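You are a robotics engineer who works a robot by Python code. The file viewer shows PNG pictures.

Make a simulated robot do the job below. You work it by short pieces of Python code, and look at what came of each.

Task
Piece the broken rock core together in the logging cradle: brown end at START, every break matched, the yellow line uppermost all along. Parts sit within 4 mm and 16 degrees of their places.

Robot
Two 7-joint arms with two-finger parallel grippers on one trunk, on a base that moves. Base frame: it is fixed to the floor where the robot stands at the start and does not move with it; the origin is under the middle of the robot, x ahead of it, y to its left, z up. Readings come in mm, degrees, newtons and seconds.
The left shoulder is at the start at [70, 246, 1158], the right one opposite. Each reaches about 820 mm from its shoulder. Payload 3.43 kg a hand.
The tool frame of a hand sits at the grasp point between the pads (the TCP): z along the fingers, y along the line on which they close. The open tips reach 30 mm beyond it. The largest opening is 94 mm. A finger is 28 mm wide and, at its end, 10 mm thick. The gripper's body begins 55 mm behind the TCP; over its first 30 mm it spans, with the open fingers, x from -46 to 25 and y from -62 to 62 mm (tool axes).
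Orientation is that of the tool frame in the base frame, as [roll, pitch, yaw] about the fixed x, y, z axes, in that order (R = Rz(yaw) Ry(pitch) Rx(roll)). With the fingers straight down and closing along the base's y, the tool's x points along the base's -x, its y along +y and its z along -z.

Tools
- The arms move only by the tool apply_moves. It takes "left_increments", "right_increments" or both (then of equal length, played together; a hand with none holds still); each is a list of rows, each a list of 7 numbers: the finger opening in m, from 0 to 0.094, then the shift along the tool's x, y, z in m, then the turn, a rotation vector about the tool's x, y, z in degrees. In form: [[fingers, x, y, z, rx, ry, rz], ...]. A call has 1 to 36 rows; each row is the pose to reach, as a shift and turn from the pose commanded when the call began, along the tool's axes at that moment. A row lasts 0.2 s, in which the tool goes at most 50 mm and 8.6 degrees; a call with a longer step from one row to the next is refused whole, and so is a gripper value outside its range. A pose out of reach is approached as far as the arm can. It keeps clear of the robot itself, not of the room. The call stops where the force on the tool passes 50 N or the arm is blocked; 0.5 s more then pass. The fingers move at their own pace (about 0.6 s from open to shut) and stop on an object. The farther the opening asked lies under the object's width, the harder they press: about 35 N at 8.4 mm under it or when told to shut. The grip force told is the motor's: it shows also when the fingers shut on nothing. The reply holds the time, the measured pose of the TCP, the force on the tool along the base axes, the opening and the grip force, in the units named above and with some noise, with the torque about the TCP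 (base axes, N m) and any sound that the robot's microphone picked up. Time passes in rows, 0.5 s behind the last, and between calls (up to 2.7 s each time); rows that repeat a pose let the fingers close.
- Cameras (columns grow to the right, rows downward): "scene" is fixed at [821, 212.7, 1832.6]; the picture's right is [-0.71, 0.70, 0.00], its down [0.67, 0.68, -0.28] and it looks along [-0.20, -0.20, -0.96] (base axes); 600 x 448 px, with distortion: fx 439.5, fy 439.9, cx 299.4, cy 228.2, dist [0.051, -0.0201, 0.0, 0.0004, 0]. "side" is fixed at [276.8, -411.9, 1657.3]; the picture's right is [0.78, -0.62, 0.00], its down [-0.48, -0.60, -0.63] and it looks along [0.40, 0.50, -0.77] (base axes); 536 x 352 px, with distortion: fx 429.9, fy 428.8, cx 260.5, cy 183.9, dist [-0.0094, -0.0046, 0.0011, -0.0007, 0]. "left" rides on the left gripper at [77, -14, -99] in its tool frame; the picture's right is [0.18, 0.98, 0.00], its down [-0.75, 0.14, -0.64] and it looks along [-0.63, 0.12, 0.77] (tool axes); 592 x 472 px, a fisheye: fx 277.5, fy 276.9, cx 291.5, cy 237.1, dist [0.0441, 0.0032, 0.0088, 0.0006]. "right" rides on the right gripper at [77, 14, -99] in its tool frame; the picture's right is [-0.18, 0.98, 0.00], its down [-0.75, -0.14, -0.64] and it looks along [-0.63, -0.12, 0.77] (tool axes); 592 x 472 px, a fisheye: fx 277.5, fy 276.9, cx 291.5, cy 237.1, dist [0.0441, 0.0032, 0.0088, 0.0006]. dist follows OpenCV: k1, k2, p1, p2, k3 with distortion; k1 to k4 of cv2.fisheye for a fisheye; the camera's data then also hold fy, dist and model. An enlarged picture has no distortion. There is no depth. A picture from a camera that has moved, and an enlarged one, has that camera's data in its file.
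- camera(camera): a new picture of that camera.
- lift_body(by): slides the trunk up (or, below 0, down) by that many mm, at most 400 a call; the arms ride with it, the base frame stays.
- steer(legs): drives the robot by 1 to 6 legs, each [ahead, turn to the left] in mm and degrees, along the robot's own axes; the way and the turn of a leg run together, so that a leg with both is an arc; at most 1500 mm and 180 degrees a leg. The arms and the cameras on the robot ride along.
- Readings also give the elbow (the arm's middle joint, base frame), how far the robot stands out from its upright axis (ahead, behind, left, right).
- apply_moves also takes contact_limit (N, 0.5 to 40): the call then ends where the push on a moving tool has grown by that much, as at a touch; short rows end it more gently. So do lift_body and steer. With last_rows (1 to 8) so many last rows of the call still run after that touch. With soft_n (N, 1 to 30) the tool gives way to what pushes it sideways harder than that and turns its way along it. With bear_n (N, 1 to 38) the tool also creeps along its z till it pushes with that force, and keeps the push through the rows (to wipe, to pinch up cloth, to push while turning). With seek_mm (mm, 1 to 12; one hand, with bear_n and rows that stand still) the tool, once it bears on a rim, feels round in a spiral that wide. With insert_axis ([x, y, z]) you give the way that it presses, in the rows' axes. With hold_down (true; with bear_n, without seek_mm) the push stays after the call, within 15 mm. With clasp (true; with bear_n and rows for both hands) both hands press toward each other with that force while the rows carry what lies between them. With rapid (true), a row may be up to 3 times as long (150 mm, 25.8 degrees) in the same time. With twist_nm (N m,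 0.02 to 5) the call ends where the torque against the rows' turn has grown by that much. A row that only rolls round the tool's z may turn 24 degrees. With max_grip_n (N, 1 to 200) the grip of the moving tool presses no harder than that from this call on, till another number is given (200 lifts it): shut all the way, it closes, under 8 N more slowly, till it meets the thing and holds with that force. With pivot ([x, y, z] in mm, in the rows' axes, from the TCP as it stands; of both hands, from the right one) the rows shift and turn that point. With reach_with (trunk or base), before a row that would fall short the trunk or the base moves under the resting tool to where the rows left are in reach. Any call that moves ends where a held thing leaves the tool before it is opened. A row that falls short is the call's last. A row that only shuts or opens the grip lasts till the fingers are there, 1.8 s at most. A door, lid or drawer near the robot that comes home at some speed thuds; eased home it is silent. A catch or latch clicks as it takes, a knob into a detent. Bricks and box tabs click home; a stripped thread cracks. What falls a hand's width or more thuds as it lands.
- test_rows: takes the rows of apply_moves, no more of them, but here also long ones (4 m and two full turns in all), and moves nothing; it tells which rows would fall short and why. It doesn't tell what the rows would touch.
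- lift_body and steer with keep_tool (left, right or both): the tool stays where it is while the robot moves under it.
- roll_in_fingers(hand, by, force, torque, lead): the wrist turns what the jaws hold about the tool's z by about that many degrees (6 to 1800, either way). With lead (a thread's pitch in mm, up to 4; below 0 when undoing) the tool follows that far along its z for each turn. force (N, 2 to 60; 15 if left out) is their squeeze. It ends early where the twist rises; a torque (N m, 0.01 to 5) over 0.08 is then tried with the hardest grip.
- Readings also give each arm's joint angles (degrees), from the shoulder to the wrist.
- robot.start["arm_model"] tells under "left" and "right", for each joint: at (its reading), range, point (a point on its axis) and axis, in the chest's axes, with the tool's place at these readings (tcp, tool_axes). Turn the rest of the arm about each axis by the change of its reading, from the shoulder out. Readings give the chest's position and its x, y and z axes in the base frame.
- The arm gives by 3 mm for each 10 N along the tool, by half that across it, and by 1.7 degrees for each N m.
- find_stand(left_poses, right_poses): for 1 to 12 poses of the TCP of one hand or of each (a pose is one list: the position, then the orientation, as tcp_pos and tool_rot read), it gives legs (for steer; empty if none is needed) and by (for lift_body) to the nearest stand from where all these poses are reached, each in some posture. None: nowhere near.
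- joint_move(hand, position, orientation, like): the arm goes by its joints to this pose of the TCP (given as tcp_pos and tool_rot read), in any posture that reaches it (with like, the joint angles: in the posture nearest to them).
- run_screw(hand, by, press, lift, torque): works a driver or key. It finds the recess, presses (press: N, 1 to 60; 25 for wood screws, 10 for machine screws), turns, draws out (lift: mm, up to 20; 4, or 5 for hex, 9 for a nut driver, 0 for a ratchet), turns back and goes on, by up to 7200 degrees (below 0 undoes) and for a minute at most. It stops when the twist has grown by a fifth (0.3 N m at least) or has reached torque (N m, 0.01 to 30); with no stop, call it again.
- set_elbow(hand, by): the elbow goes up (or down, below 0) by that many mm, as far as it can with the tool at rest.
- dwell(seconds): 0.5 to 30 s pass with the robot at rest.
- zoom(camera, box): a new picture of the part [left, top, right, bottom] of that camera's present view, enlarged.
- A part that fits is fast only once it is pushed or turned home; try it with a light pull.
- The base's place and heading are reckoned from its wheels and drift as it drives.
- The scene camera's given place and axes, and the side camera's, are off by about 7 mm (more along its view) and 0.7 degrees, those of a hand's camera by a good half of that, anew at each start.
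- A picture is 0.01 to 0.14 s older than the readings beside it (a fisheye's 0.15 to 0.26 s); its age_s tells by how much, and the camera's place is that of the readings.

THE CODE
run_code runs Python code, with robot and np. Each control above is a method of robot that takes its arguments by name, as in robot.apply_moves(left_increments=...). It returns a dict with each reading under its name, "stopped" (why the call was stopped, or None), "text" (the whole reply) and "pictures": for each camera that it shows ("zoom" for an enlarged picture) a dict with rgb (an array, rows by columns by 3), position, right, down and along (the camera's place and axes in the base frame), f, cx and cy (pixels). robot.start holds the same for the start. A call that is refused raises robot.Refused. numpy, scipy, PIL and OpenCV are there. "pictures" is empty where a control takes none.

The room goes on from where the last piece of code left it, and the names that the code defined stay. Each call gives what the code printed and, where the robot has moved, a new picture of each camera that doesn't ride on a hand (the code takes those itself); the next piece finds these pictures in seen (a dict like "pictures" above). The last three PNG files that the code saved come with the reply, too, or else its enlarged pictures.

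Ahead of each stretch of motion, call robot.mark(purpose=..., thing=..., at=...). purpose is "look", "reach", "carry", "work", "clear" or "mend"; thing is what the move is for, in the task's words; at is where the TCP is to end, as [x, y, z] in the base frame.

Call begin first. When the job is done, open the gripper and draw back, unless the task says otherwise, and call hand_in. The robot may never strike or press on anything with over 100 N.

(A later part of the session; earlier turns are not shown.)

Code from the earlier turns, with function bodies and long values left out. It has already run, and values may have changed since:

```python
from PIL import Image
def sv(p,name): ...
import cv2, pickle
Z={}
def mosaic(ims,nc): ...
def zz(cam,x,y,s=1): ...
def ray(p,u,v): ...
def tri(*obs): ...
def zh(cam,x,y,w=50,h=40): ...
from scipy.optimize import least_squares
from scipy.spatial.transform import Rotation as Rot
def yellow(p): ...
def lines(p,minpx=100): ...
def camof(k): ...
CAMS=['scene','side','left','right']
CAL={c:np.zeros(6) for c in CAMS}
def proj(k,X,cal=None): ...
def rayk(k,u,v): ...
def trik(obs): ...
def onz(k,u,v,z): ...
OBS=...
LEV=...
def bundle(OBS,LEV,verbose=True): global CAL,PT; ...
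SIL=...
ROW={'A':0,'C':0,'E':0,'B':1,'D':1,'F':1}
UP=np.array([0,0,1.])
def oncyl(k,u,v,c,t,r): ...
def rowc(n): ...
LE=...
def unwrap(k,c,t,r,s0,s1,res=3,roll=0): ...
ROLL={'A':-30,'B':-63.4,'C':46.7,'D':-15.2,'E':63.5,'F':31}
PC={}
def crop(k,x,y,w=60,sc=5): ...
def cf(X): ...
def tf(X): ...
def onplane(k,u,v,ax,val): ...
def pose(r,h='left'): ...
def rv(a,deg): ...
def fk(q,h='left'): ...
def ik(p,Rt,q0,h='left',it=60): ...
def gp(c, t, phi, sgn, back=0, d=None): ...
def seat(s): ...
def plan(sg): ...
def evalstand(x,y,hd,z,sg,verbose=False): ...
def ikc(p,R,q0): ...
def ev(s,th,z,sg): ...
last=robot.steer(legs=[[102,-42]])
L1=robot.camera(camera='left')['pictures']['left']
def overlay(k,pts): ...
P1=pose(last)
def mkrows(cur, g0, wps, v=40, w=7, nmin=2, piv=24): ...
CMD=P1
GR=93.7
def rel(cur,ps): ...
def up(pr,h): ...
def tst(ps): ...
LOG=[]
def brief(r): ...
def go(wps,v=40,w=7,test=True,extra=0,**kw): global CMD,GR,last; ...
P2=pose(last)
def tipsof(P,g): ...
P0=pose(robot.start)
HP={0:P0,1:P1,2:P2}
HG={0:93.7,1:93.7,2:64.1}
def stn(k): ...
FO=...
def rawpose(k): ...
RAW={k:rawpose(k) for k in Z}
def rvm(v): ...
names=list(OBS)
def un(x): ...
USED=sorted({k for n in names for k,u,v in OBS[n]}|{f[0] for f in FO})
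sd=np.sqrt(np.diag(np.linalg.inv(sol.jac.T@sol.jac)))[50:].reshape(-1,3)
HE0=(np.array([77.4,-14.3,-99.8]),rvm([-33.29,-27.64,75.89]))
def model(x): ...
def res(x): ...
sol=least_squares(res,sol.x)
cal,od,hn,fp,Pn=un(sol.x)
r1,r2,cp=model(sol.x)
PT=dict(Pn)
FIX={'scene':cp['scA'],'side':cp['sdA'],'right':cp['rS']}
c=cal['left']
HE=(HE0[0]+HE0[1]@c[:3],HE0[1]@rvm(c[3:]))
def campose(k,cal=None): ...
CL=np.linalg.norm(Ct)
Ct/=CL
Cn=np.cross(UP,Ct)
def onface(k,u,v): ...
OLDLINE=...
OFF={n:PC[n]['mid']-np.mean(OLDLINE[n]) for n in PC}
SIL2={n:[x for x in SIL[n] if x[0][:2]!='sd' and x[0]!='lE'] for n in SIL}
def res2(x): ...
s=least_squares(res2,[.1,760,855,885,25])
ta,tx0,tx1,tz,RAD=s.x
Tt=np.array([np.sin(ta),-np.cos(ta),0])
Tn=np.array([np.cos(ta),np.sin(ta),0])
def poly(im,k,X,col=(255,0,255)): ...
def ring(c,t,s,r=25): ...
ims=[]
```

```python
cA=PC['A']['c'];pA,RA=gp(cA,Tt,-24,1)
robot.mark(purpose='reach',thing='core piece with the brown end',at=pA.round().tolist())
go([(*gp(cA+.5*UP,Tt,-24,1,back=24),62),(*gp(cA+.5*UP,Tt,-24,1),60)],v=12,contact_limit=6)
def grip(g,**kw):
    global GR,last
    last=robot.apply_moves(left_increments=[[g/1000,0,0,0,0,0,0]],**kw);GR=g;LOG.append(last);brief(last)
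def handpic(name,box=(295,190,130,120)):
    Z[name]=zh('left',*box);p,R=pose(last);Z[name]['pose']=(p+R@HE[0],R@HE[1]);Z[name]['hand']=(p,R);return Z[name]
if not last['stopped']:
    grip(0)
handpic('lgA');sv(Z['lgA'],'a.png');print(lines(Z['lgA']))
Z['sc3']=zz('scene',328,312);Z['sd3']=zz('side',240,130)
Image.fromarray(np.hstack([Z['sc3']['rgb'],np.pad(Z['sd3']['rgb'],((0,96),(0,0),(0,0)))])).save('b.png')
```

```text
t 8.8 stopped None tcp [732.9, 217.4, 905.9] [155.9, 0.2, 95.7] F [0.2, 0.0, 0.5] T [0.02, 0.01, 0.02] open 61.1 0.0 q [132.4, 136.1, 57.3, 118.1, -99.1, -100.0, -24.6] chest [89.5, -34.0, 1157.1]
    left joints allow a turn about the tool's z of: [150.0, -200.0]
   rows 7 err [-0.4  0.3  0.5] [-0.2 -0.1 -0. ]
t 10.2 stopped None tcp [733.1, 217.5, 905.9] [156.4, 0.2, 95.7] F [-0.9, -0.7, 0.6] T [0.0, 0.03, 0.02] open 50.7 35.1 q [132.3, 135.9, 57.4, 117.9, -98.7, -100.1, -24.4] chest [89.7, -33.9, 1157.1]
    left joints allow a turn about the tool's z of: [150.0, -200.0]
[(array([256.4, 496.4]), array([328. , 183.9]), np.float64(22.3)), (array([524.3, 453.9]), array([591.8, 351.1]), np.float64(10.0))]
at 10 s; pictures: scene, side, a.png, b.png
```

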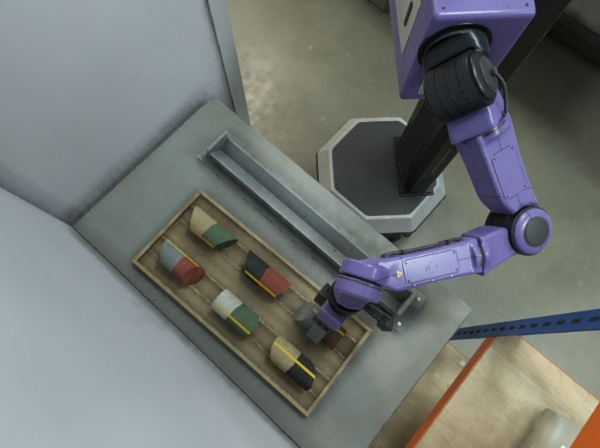

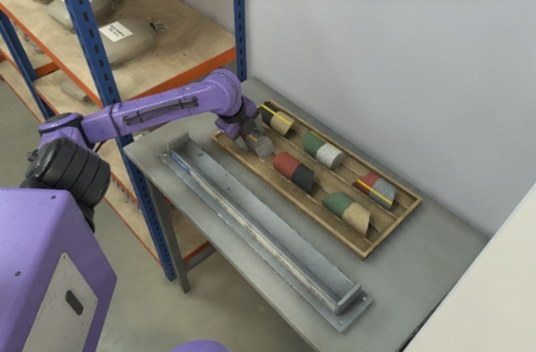

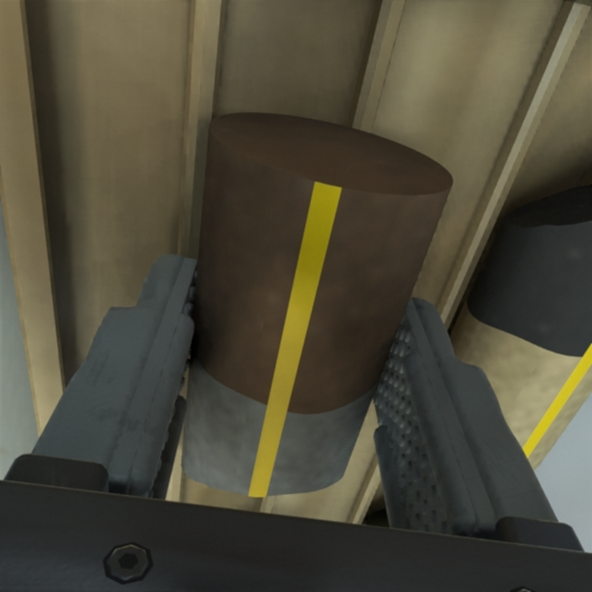

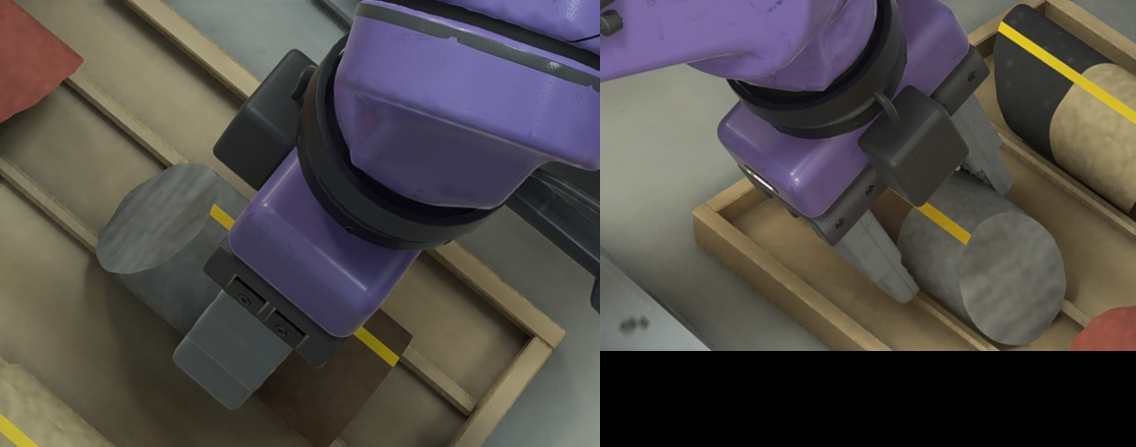

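```python
def toolray(k,u,v):
    p=Z[k];d=HE[1]@np.array([(u-p['cx'])/p['f'],(v-p['cy'])/p['f'],1]);return HE[0],d/np.linalg.norm(d)
def inhand(k,zc=24.5,yc=0):
    L=max(lines(Z[k]),key=lambda l:l[2]);out=[]
    for u,v in L[:2]:
        o,d=toolray(k,u,v);O=np.array([o[1]-yc,o[2]-zc]);Dd=d[1:];a=Dd@Dd;b=O@Dd;l=(-b-np.sqrt(b*b-a*(O@O-25.2**2)))/a;X=o+l*d
        out.append((X[0],np.degrees(np.arctan2(X[1]-yc,zc-X[2]))))
    return np.array(sorted(out))
def silfit(k,pts):
    def r(x):
        t=np.array([1,0,x[2]]);t/=np.linalg.norm(t);out=[]
        for u,v in pts:
            o,d=toolray(k,u,v);m=np.cross(d,t);m/=np.linalg.norm(m);out.append(abs((o-[0,x[0],x[1]])@m)-25)
        return out+[x[2]*10]
    return least_squares(r,[0,24,0]).x
print(silfit('lgA',[(208,128),(452,186),(183,466),(345,476)]));ih=inhand('lgA');print(ih)
phi=-ih[:,1].mean();xe=ih[1,0];sA=2+xe
pl,Rl=gp(seat(sA),Ct,phi,1,d=5.5)
robot.mark(purpose='carry',thing='core piece with the brown end',at=pl.round().tolist())
go([(*gp(cA+22*UP-5*Tn,Tt,-22,1),0),(*gp(cA+55*UP-60*Tn-10*Tt,Tt,-12,1),0),(*gp(seat(sA+10)+38*UP+14*Cn,Ct,phi-3,1),0),(*gp(seat(sA+7)+12*UP,Ct,phi,1,d=5.5),0)],v=28,w=6)
handpic('lpA',(295,170,150,140));print(inhand('lpA'))
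def cradle_overlay(k):
    im=Z[k]['rgb'].copy();V=PT['VS']
    for s in(0,CL): poly(im,k,[V+s*Ct+a*Cn+b*UP for a,b in[(-29.5,26),(-25.9,25.9),(0,0),(25.9,25.9),(29.5,26)]])
    for a,b in[(-25.9,25.9),(0,0),(25.9,25.9)]:
        for s in np.arange(0,CL-10,20): poly(im,k,[V+x*Ct+a*Cn+b*UP for x in(s,s+6)])
    return im
Image.fromarray(cv2.resize(cradle_overlay('lpA'),None,fx=1.5,fy=1.5)).save('a.png')
def fixedpics(X,tag,s=1):
    a=proj('scW',X)[0];b=proj('sdW',X)[0]
    Z['sc'+tag]=zz('scene',int(a[0]),int(a[1]),s);Z['sd'+tag]=zz('side',int(b[0]),int(b[1]),s)
    Image.fromarray(np.hstack([Z['sc'+tag]['rgb'],np.pad(Z['sd'+tag]['rgb'],((0,96),(0,0),(0,0)))])).save('b.png')
fixedpics(seat(45),'4')
```

```text
[3.60207339e-01 2.18750946e+01 1.43734036e-03]
[[-36.47970326  -5.11156282]
 [ 45.26184305  -4.60673273]]
t 12.8 stopped None tcp [593.5, 253.3, 936.9] [-175.1, 0.0, 93.5] F [0.1, 0.5, -5.0] T [0.01, -0.02, 0.01] open 50.7 34.8 q [112.0, 141.5, 76.5, 125.8, -52.8, -131.9, -10.5] chest [89.9, -33.7, 1157.2]
    left joints allow a turn about the tool's z of: [180.0, -230.0]
   rows 10 err [ 0.7  0.2 -0. ] [-0.   0.  -0.2]
[[-36.03409808  -5.09393259]
 [ 45.06903914  -4.73439768]]
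at 13 s; pictures: scene, side, a.png, b.png
```

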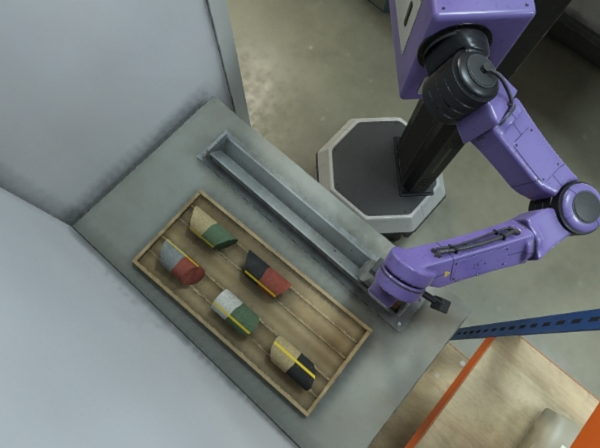

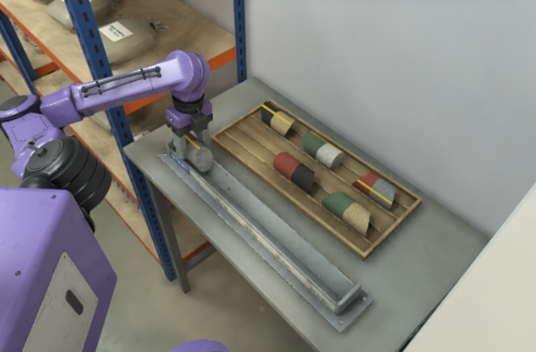

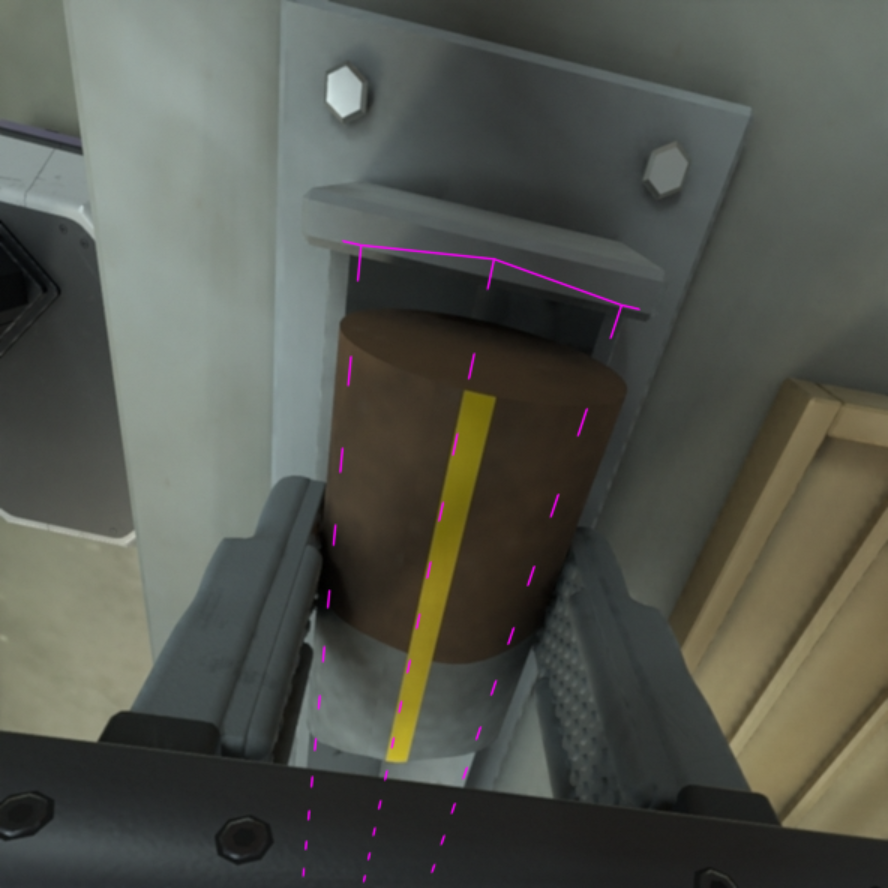

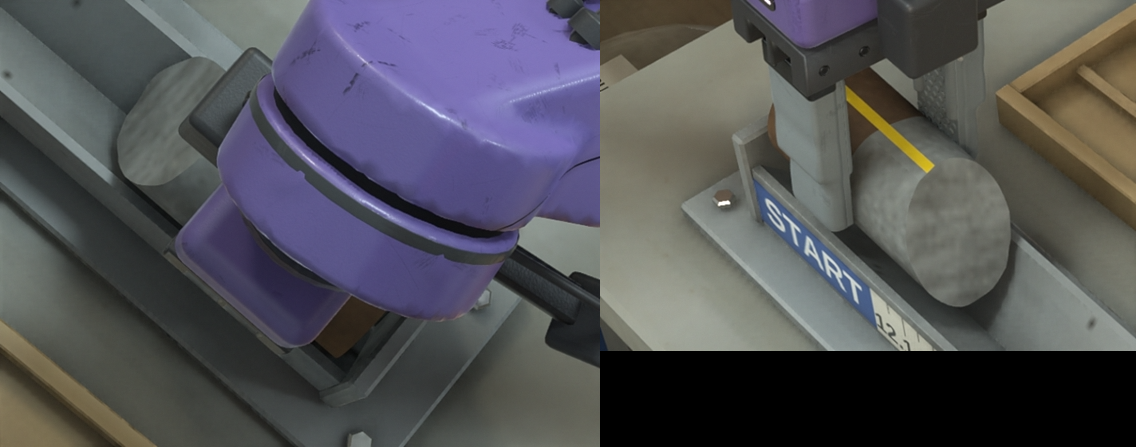

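```python
for n,(u,v) in {'bSn':(346,92),'bSf':(666,170),'tNL':(790,379)}.items():
    print(n,(onz('lpA',u/1.5-.17,v/1.5-.17,PT[n][2])-PT[n]).round(1))
def rect(k,o,a,b,w,h,res=6):
    S,T=np.meshgrid(np.arange(w*res)/res,np.arange(h*res)/res);X=o+S[...,None]*a+T[...,None]*b
    uv=proj(k,X.reshape(-1,3)).reshape(*S.shape,2).astype(np.float32);return cv2.remap(Z[k]['rgb'],uv[...,0],uv[...,1],cv2.INTER_LINEAR)
ims=[rect(k,PT['VS']-29.8*Cn+35*UP+s*Ct,Ct,-UP,200,35) for k,s in[('sdS',-20),('rS',-20),('sdM',180),('sdN',380),('rN',380)]]
Image.fromarray(np.vstack(ims)).save('a.png')
```

```text
bSn [-1.7 -0.4  0. ]
bSf [-2.8 -0.7  0. ]
tNL [-10.7   1.9   0. ]
at 13 s; pictures: a.png
```

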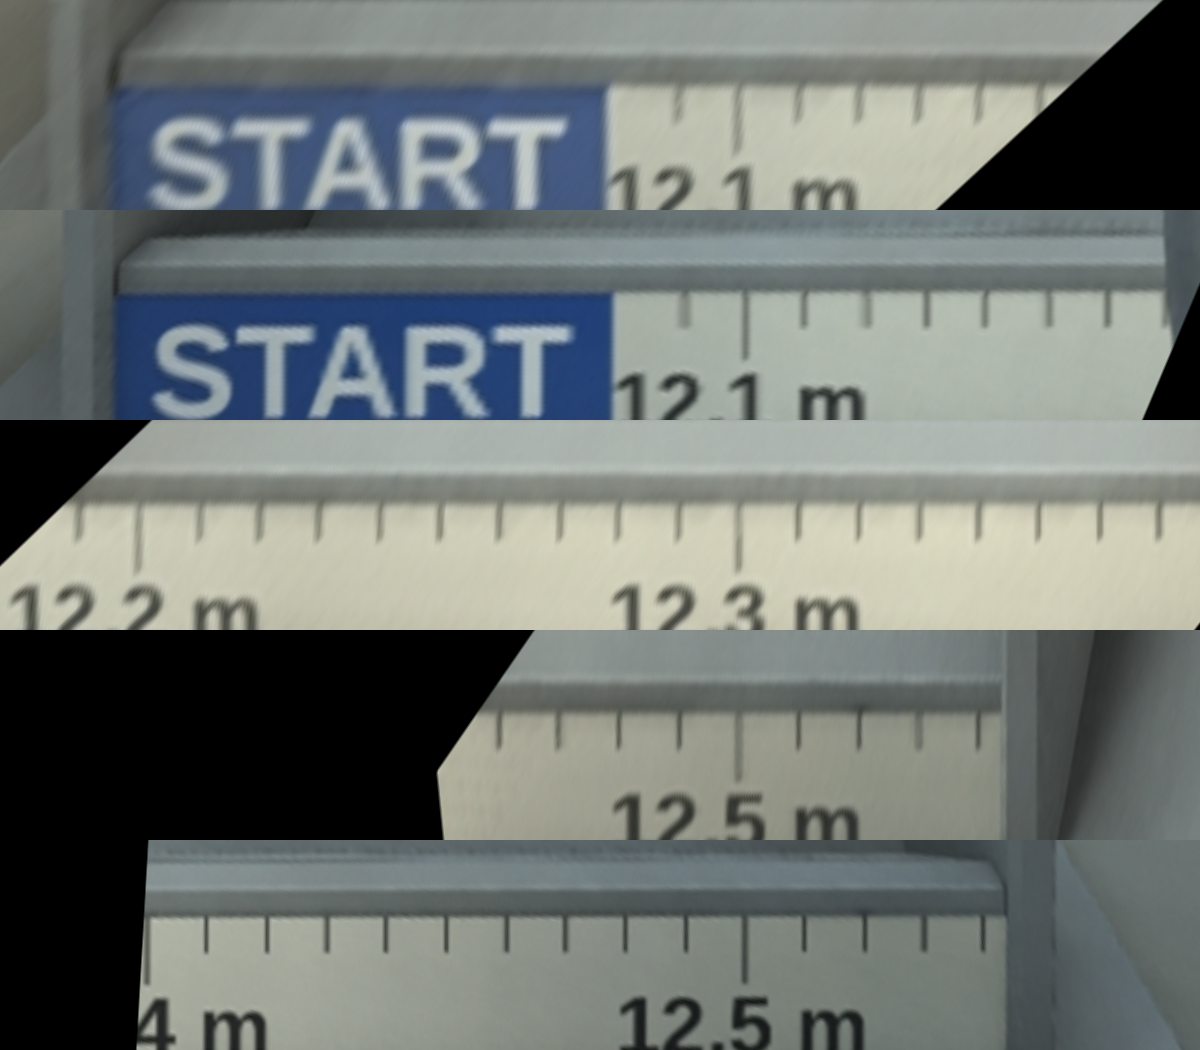

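```python
Image.fromarray(mosaic([crop('lpA',231,62,30,10),crop('lpA',444,114,30,10),crop('lpA',228,185,30,10),crop('lpA',405,220,30,10),crop('lpA',535,275,30,10),crop('lpA',215,485,30,10)],3)).save('c.png')
p,R=pose(last);ims=[]
for k in['sc4','sd4']:
    im=Z[k]['rgb'].copy()
    for sy in(1,-1): poly(im,k,[p+R@[x,sy*y,30] for x,y in[(-14,25.4),(14,25.4),(14,36.4),(-14,36.4),(-14,25.4)]],(0,255,255))
    for s in(-45,0,30):poly(im,k,ring(p+R@[0,0,24.5],Ct,s))
    ims.append(np.pad(im,((0,447-im.shape[0]),(0,0),(0,0))))
Image.fromarray(cv2.resize(np.hstack(ims),None,fx=1.6,fy=1.6)).save('a.png')
print(lines(Z['sd4']));ih=inhand('lpA');X=p+R@[ih[0,0],25.2*np.sin(np.radians(ih[0,1])),24.5-25.1];print(proj('sd4',X))
o,Rr=np.array(Z['lpA']['position']),np.c_[Z['lpA']['right'],Z['lpA']['down'],Z['lpA']['along']];print(R.T@(o-p),Rot.from_matrix(R.T@Rr).as_rotvec(degrees=True))
```

```text
[(array([245.2,  91.5]), array([330. , 168.5]), np.float64(10.2))]
[[328.97831719 172.63063038]]
[ 78.08406031 -14.0733962  -99.26066212] [-33.37096346 -27.59640587  75.90961952]
at 13 s; pictures: c.png, a.png
```

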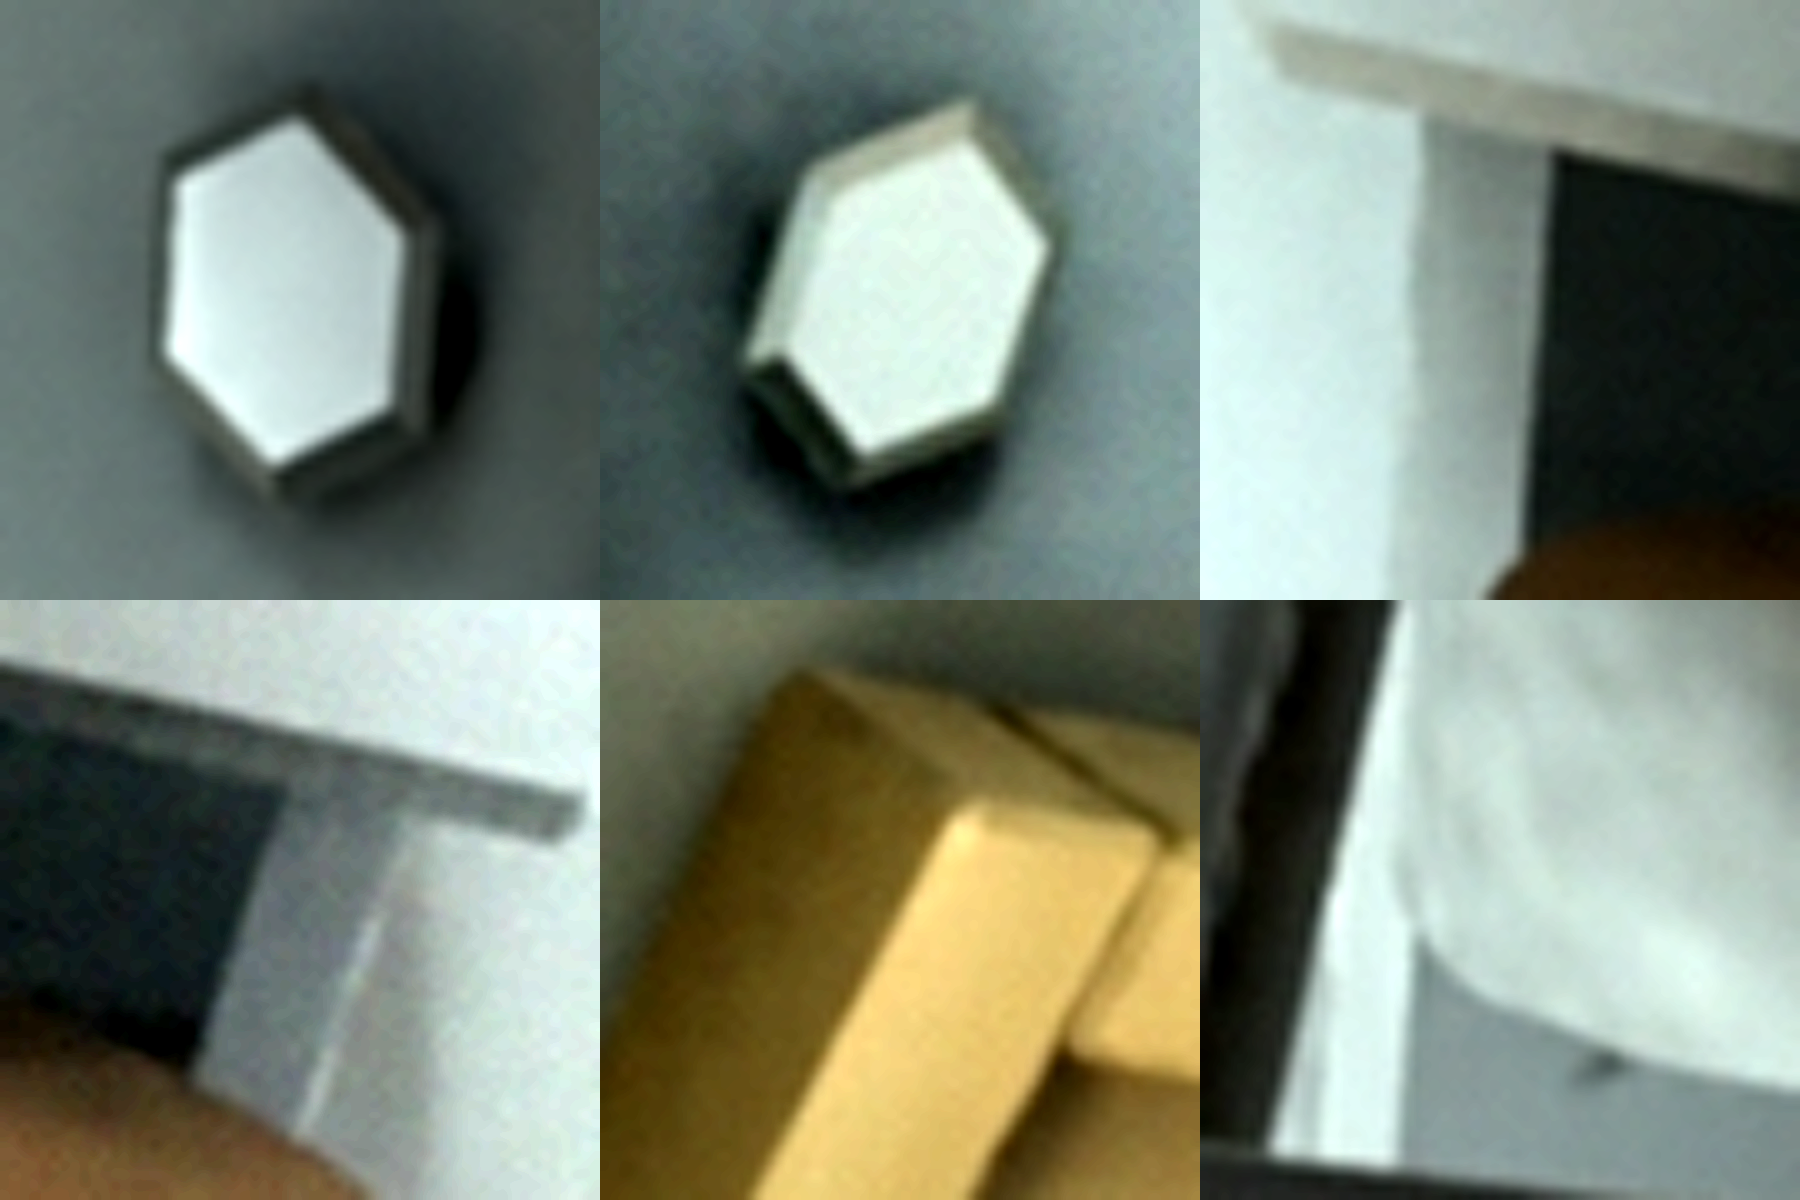

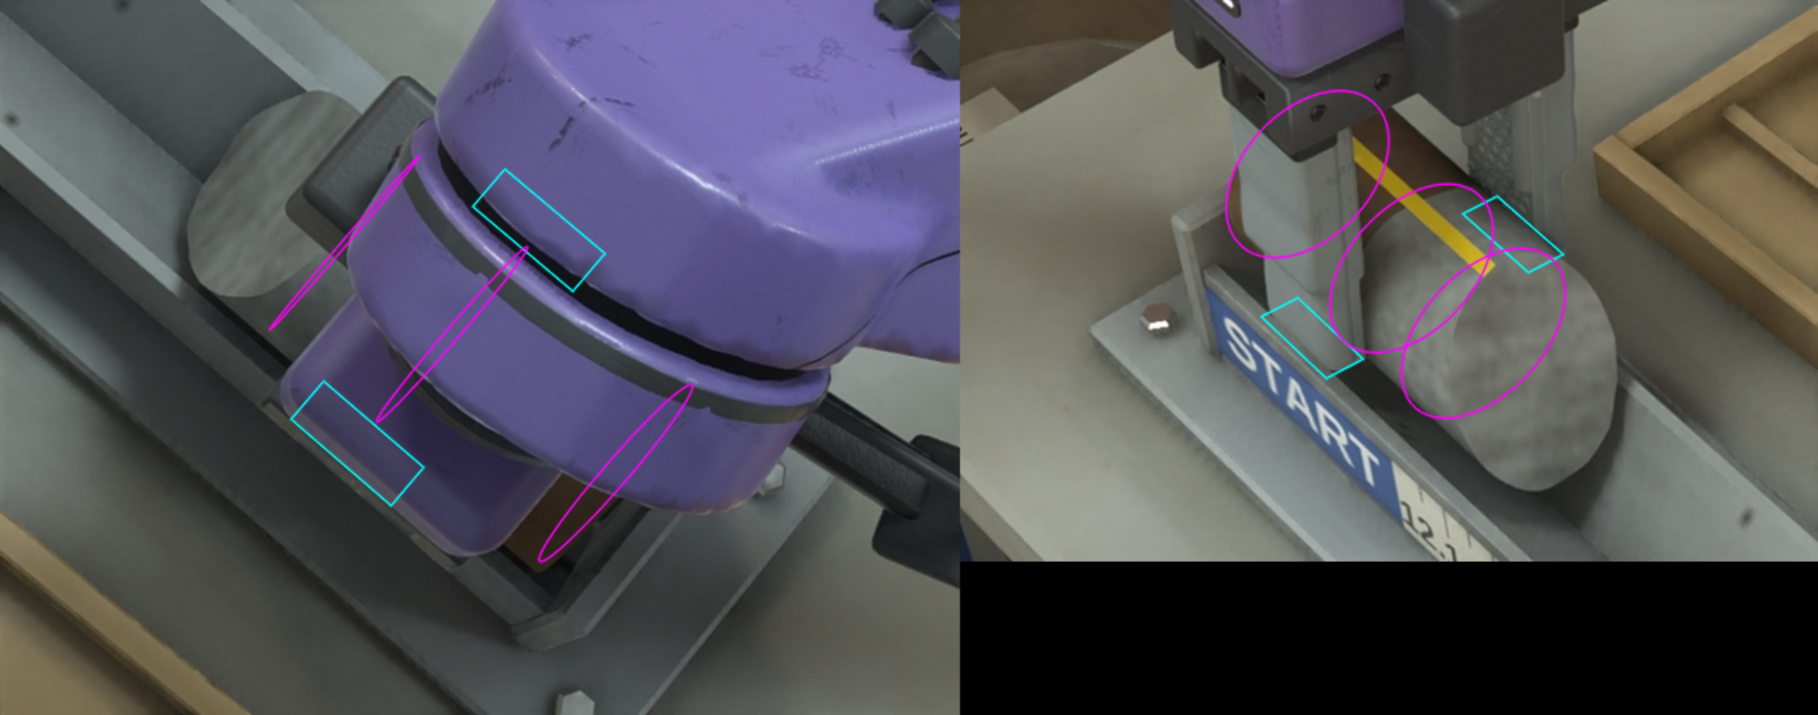

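```python
CO=-2.2*Cn
sA=48.3
go([(*gp(seat(sA+1)+CO+4*UP,Ct,phi,1,d=5.5),0),(*gp(seat(sA)+CO-2*UP,Ct,phi,1,d=5.5),0)],v=3.5,contact_limit=5,extra=2)
handpic('lpA2',(295,170,150,140));print(inhand('lpA2'))
Image.fromarray(cv2.resize(cradle_overlay('lpA2'),None,fx=1.5,fy=1.5)).save('a.png');fixedpics(seat(45),'4')
p,R=pose(last);print(cf(p+R@[0,0,24.5]))
```

```text
t 15.0 stopped stopped in row 9 (left hand): the force on the tool changed by as much as was asked; the commanded pose now lies on the row's line, as far along as the tool got tcp [590.4, 259.7, 926.2] [-175.1, 0.2, 93.7] F [-1.4, -0.1, -4.3] T [0.04, 0.03, 0.06] open 50.7 35.2 q [113.3, 143.1, 74.8, 125.3, -55.3, -131.1, -12.7] chest [89.8, -33.7, 1157.1]
    left joints allow a turn about the tool's z of: [170.0, -240.0]
    stopped in row 9 (left hand): the force on the tool changed by as much as was asked; the commanded pose now lies on the row's line, as far along as the tool got
   rows 9 err [0.2 0.8 3.3] [-0.2  0.   0. ]
[[-36.03409808  -5.09393259]
 [ 45.08917148  -4.74528363]]
[47.6 -2.  36.7]
at 15 s; pictures: scene, side, a.png, b.png
```

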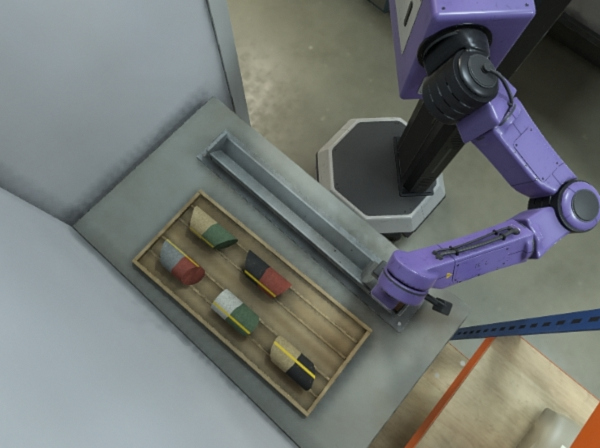

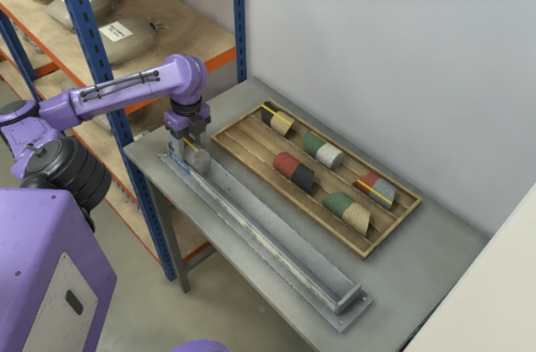

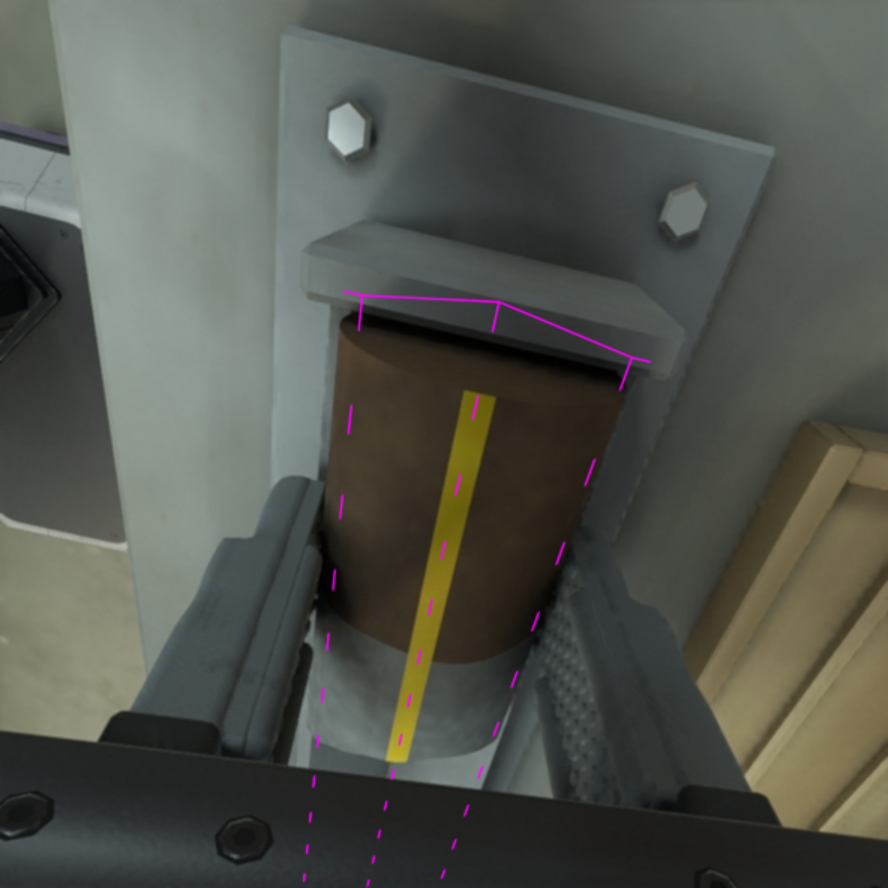

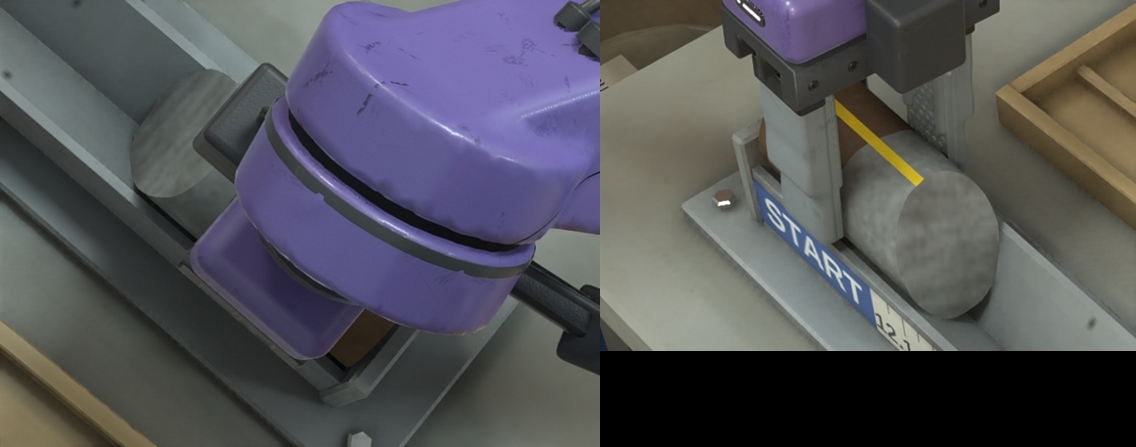

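```python
def back(h): return CMD[0]-h*CMD[1][:,2],CMD[1]
robot.mark(purpose='clear',thing='core piece with the brown end',at=CMD[0].round().tolist())
grip(64)
cB=PC['B']['c']
robot.mark(purpose='reach',thing='grey-red core piece',at=gp(cB,Tt,-24,1)[0].round().tolist())
go([(*back(40),64),(*gp(seat(110)+65*UP+55*Cn,Ct,-2,1),64),(*gp(cB+70*UP-50*Tn-35*Tt,Tt,-21,1),64),(*gp(cB,Tt,-24,1,back=42),64)])
handpic('lB',(295,170,130,120));sv(Z['lB'],'a.png');print(lines(Z['lB']),last['left_elbow'])
fixedpics(seat(45),'4')
def placed(tag):
    for k in('sc'+tag,'sd'+tag):
        for l in lines(Z[k]):
            if abs(cf(onz(k,*l[0],seat(0)[2]+25))[1])<22: print(k,sorted(np.round([oncyl(k,*p,seat(0),Ct,25.2) for p in l[:2]],1).tolist()))
placed('4')
```

```text
t 15.7 stopped None tcp [590.7, 259.9, 925.9] [-175.1, 0.2, 93.7] F [-0.3, 0.1, -0.2] T [-0.01, -0.02, -0.02] open 63.6 0.0 q [113.3, 143.1, 74.7, 125.2, -55.4, -131.0, -12.8] chest [89.6, -33.9, 1157.2]
    left joints allow a turn about the tool's z of: [170.0, -240.0]
t 19.5 stopped None tcp [844.4, -95.9, 943.0] [155.9, -0.2, 95.8] F [-0.3, -0.2, 0.0] T [-0.01, -0.02, 0.0] open 63.6 0.0 q [103.7, 61.4, 64.7, 84.0, -82.1, -82.9, 8.9] chest [91.0, -35.8, 1157.0]
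    left joints allow a turn about the tool's z of: [180.0, -160.0]
   rows 15 err [ 0.4 -0.9 -0.2] [ 0.2 -0.1  0.1]
[(array([242.7, 337.3]), array([263.6, 186.8]), np.float64(13.4)), (array([223.2, 469.2]), array([234.9, 384.8]), np.float64(9.6))] [587.5, 169.7, 1185.4]
sc4 [[1.6, -2.5], [82.5, -2.5]]
sd4 [[0.5, 0.0], [81.3, 0.3]]
at 20 s; pictures: scene, side, a.png, b.png
```

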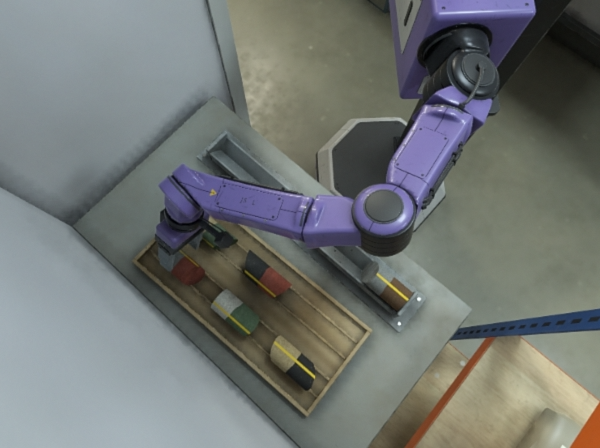

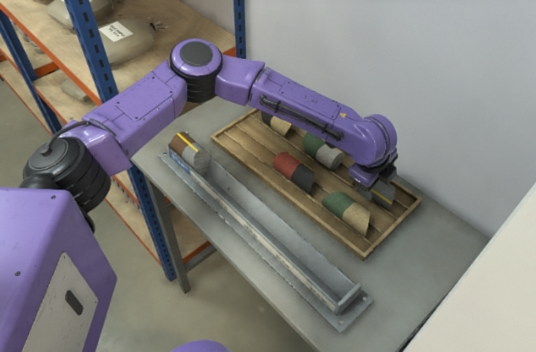

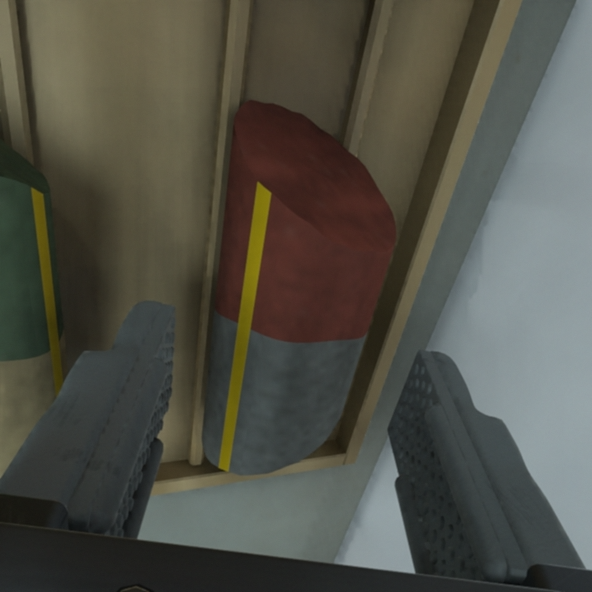

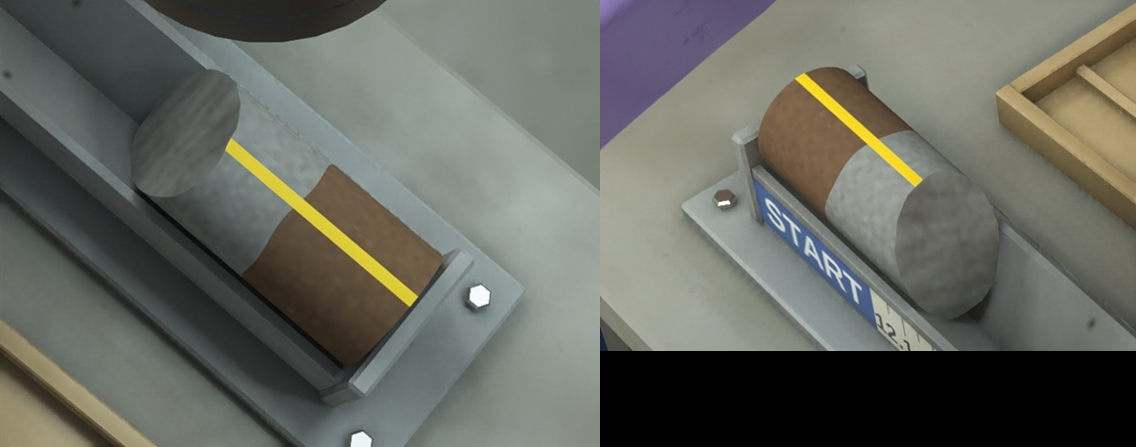

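```python
def yellow(p):
    a=p['rgb'].astype(float)
    return (a[...,0]>55)&(a[...,1]>50)&(a[...,2]<0.42*a[...,1])&(a[...,1]>0.78*a[...,0])
def silw(k,pts,c,t=None,r=25.4):
    t=Tt if t is None else t;n=np.cross(UP,t)
    def f(x):
        out=[]
        for u,v in pts:
            o,d=rayk(k,u,v);m=np.cross(d,t);m/=np.linalg.norm(m);out.append(abs((o-c-x[0]*n-x[1]*UP)@m)-r)
        return out+[x[1]*.3]
    s=least_squares(f,[0,0]);return s.x,s.fun
print((onz('lB',263.6,186.8,PT['B1'][2])-PT['B1']).round(1),(onz('lB',223.2,469.2,PT['B0'][2])-PT['B0']).round(1))
x,f=silw('lB',[(216,313),(365,338),(396,243),(203,437)],cB);print(x,f)
print([oncyl('lB',*p,cB+x[0]*Tn,Tt,25.5) for p in[(263.6,186.8),(223.2,469.2)]])
la=lines(Z['sc4'])[0];lb=lines(Z['sd4'])[0]
for a,b in[(la[0],lb[1]),(la[1],lb[0])]:
    X,e=trik([('sc4',*a),('sd4',*b)]);print(cf(X),e)
# back wall: the vertical corner line seen from the scene camera and the hand camera
Z['l1raw']=dict(L1);Z['l1raw']['pose']=Z['l1N']['pose']
def rayraw(k,u,v):
    p=dict(Z[k]);o,R=p['pose'];p.update(position=o,right=R[:,0],down=R[:,1],along=R[:,2]);return ray(p,u,v)
o1,d1=rayraw('l1raw',301,280);o2,d2=rayk('scW',1,186.5)
l=np.linalg.solve(np.c_[d1[:2],-d2[:2]],(o2-o1)[:2]);print('wall corner',o1+l[0]*d1,'table corner',onz('scW',74,225,852))
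fixedpics(pose(last)[0]+[-60,0,130],'5',1.6)
tst([gp(cB,Tt,-24,1),gp(cB+3*UP,Tt,8,1)])
```

```text
[ 1.2 -0.2  0. ] [ 1. -0.  0.]
[ 1.62594357 -0.15168425] [-0.09367354 -0.24842592  0.20497961  0.05690896 -0.04550528]
[(np.float64(-40.324331964494384), np.float64(-61.69312306907151)), (np.float64(54.7683262679686), np.float64(-62.253190017651406))]
[82.6 -0.7 62.2] [0.1, 0.1]
[ 1.6 -0.6 61.9] [0.1, 0.1]
wall corner [ 998.0622481 -367.9387162  876.8950708] table corner [ 983.93081405 -336.62194208  852.        ]
every row is in reach
at 20 s; pictures: scene, side, b.png
```

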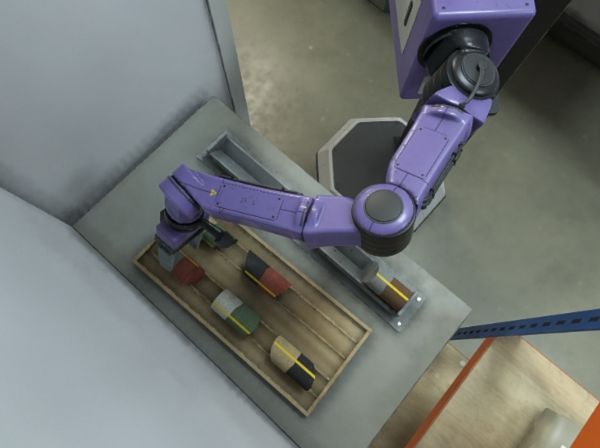

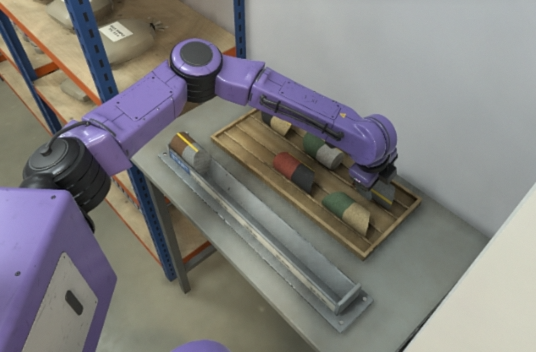

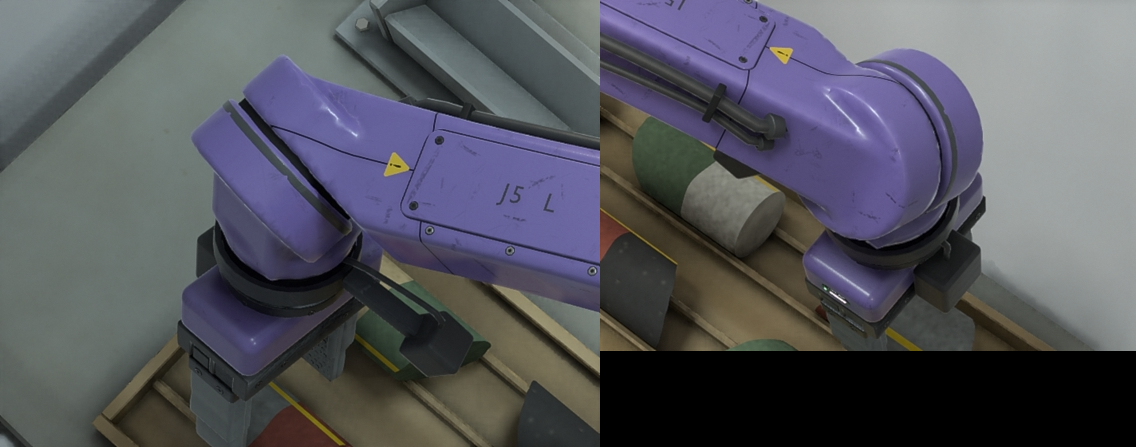

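```python
def seat(s): return PT['VS']+s*Ct+36.1*UP
p,R=pose(last);wr=p-190*R[:,2];print('wrist',wr.round(),[(onz('sc5',u,v,wr[2]+h)-wr).round() for u,v,h in[(192,135,40),(214,205,-10),(285,58,20)]])
cB2=cB+1.2*Tn+.5*UP
robot.mark(purpose='reach',thing='grey-red core piece',at=gp(cB2,Tt,-24,1)[0].round().tolist())
go([(*gp(cB2,Tt,-24,1,back=24),61),(*gp(cB2,Tt,-24,1),60)],v=12,contact_limit=6)
assert not last['stopped']
grip(0);handpic('lgB');print(inhand('lgB'))
assert 48<last['left_opening']<53
robot.mark(purpose='work',thing='grey-red core piece: roll its yellow line upward',at=gp(cB2,Tt,7.5,1)[0].round().tolist())
go([(*gp(cB2+3*UP,Tt,-19,1),0),(*gp(cB2+3*UP,Tt,3,1),0),(*gp(cB2-.3*UP,Tt,7.5,1),0)],v=5,w=6,contact_limit=14)
handpic('lgB');print(inhand('lgB'));sv(Z['lgB'],'a.png');fixedpics(cB,'5')
```

```text
wrist [ 767. -104. 1116.] [array([ 27., -22.,  40.]), array([ 40., -14., -10.]), array([-27., -31.,  20.])]
t 21.8 stopped None tcp [861.3, -94.1, 904.3] [155.9, -0.2, 95.8] F [-0.8, 0.8, 0.0] T [0.02, 0.01, 0.02] open 60.7 0.1 q [99.3, 58.4, 63.1, 77.5, -84.0, -75.5, 4.8] chest [91.1, -35.8, 1157.0]
    left joints allow a turn about the tool's z of: [170.0, -170.0]
   rows 6 err [-0.9 -1.  -1.1] [ 0.2 -0.1  0.1]
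t 23.4 stopped None tcp [861.4, -94.0, 903.8] [156.2, -0.2, 96.0] F [-1.8, -0.3, 1.2] T [0.01, 0.12, 0.01] open 51.4 34.9 q [99.2, 58.3, 63.2, 77.2, -83.5, -75.5, 4.3] chest [91.2, -35.8, 1156.9]
    left joints allow a turn about the tool's z of: [170.0, -160.0]
[[-48.75273883 -36.06846953]
 [ 40.46647159 -35.63617629]]
t 25.7 stopped None tcp [877.0, -90.9, 906.6] [-172.6, 0.0, 95.9] F [-0.7, 0.0, -2.3] T [-0.07, 0.01, -0.02] open 51.4 35.2 q [86.5, 33.8, 75.1, 18.8, -37.0, -106.8, -24.2] chest [91.1, -36.4, 1158.8]
    left joints allow a turn about the tool's z of: [150.0, -200.0]
   rows 8 err [ 2.   1.  -0.4] [ 0.  -0.1  0.2]
[[-48.74235788 -35.80628749]
 [ 40.49041696 -35.59318243]]
at 26 s; pictures: scene, side, a.png, b.png
```

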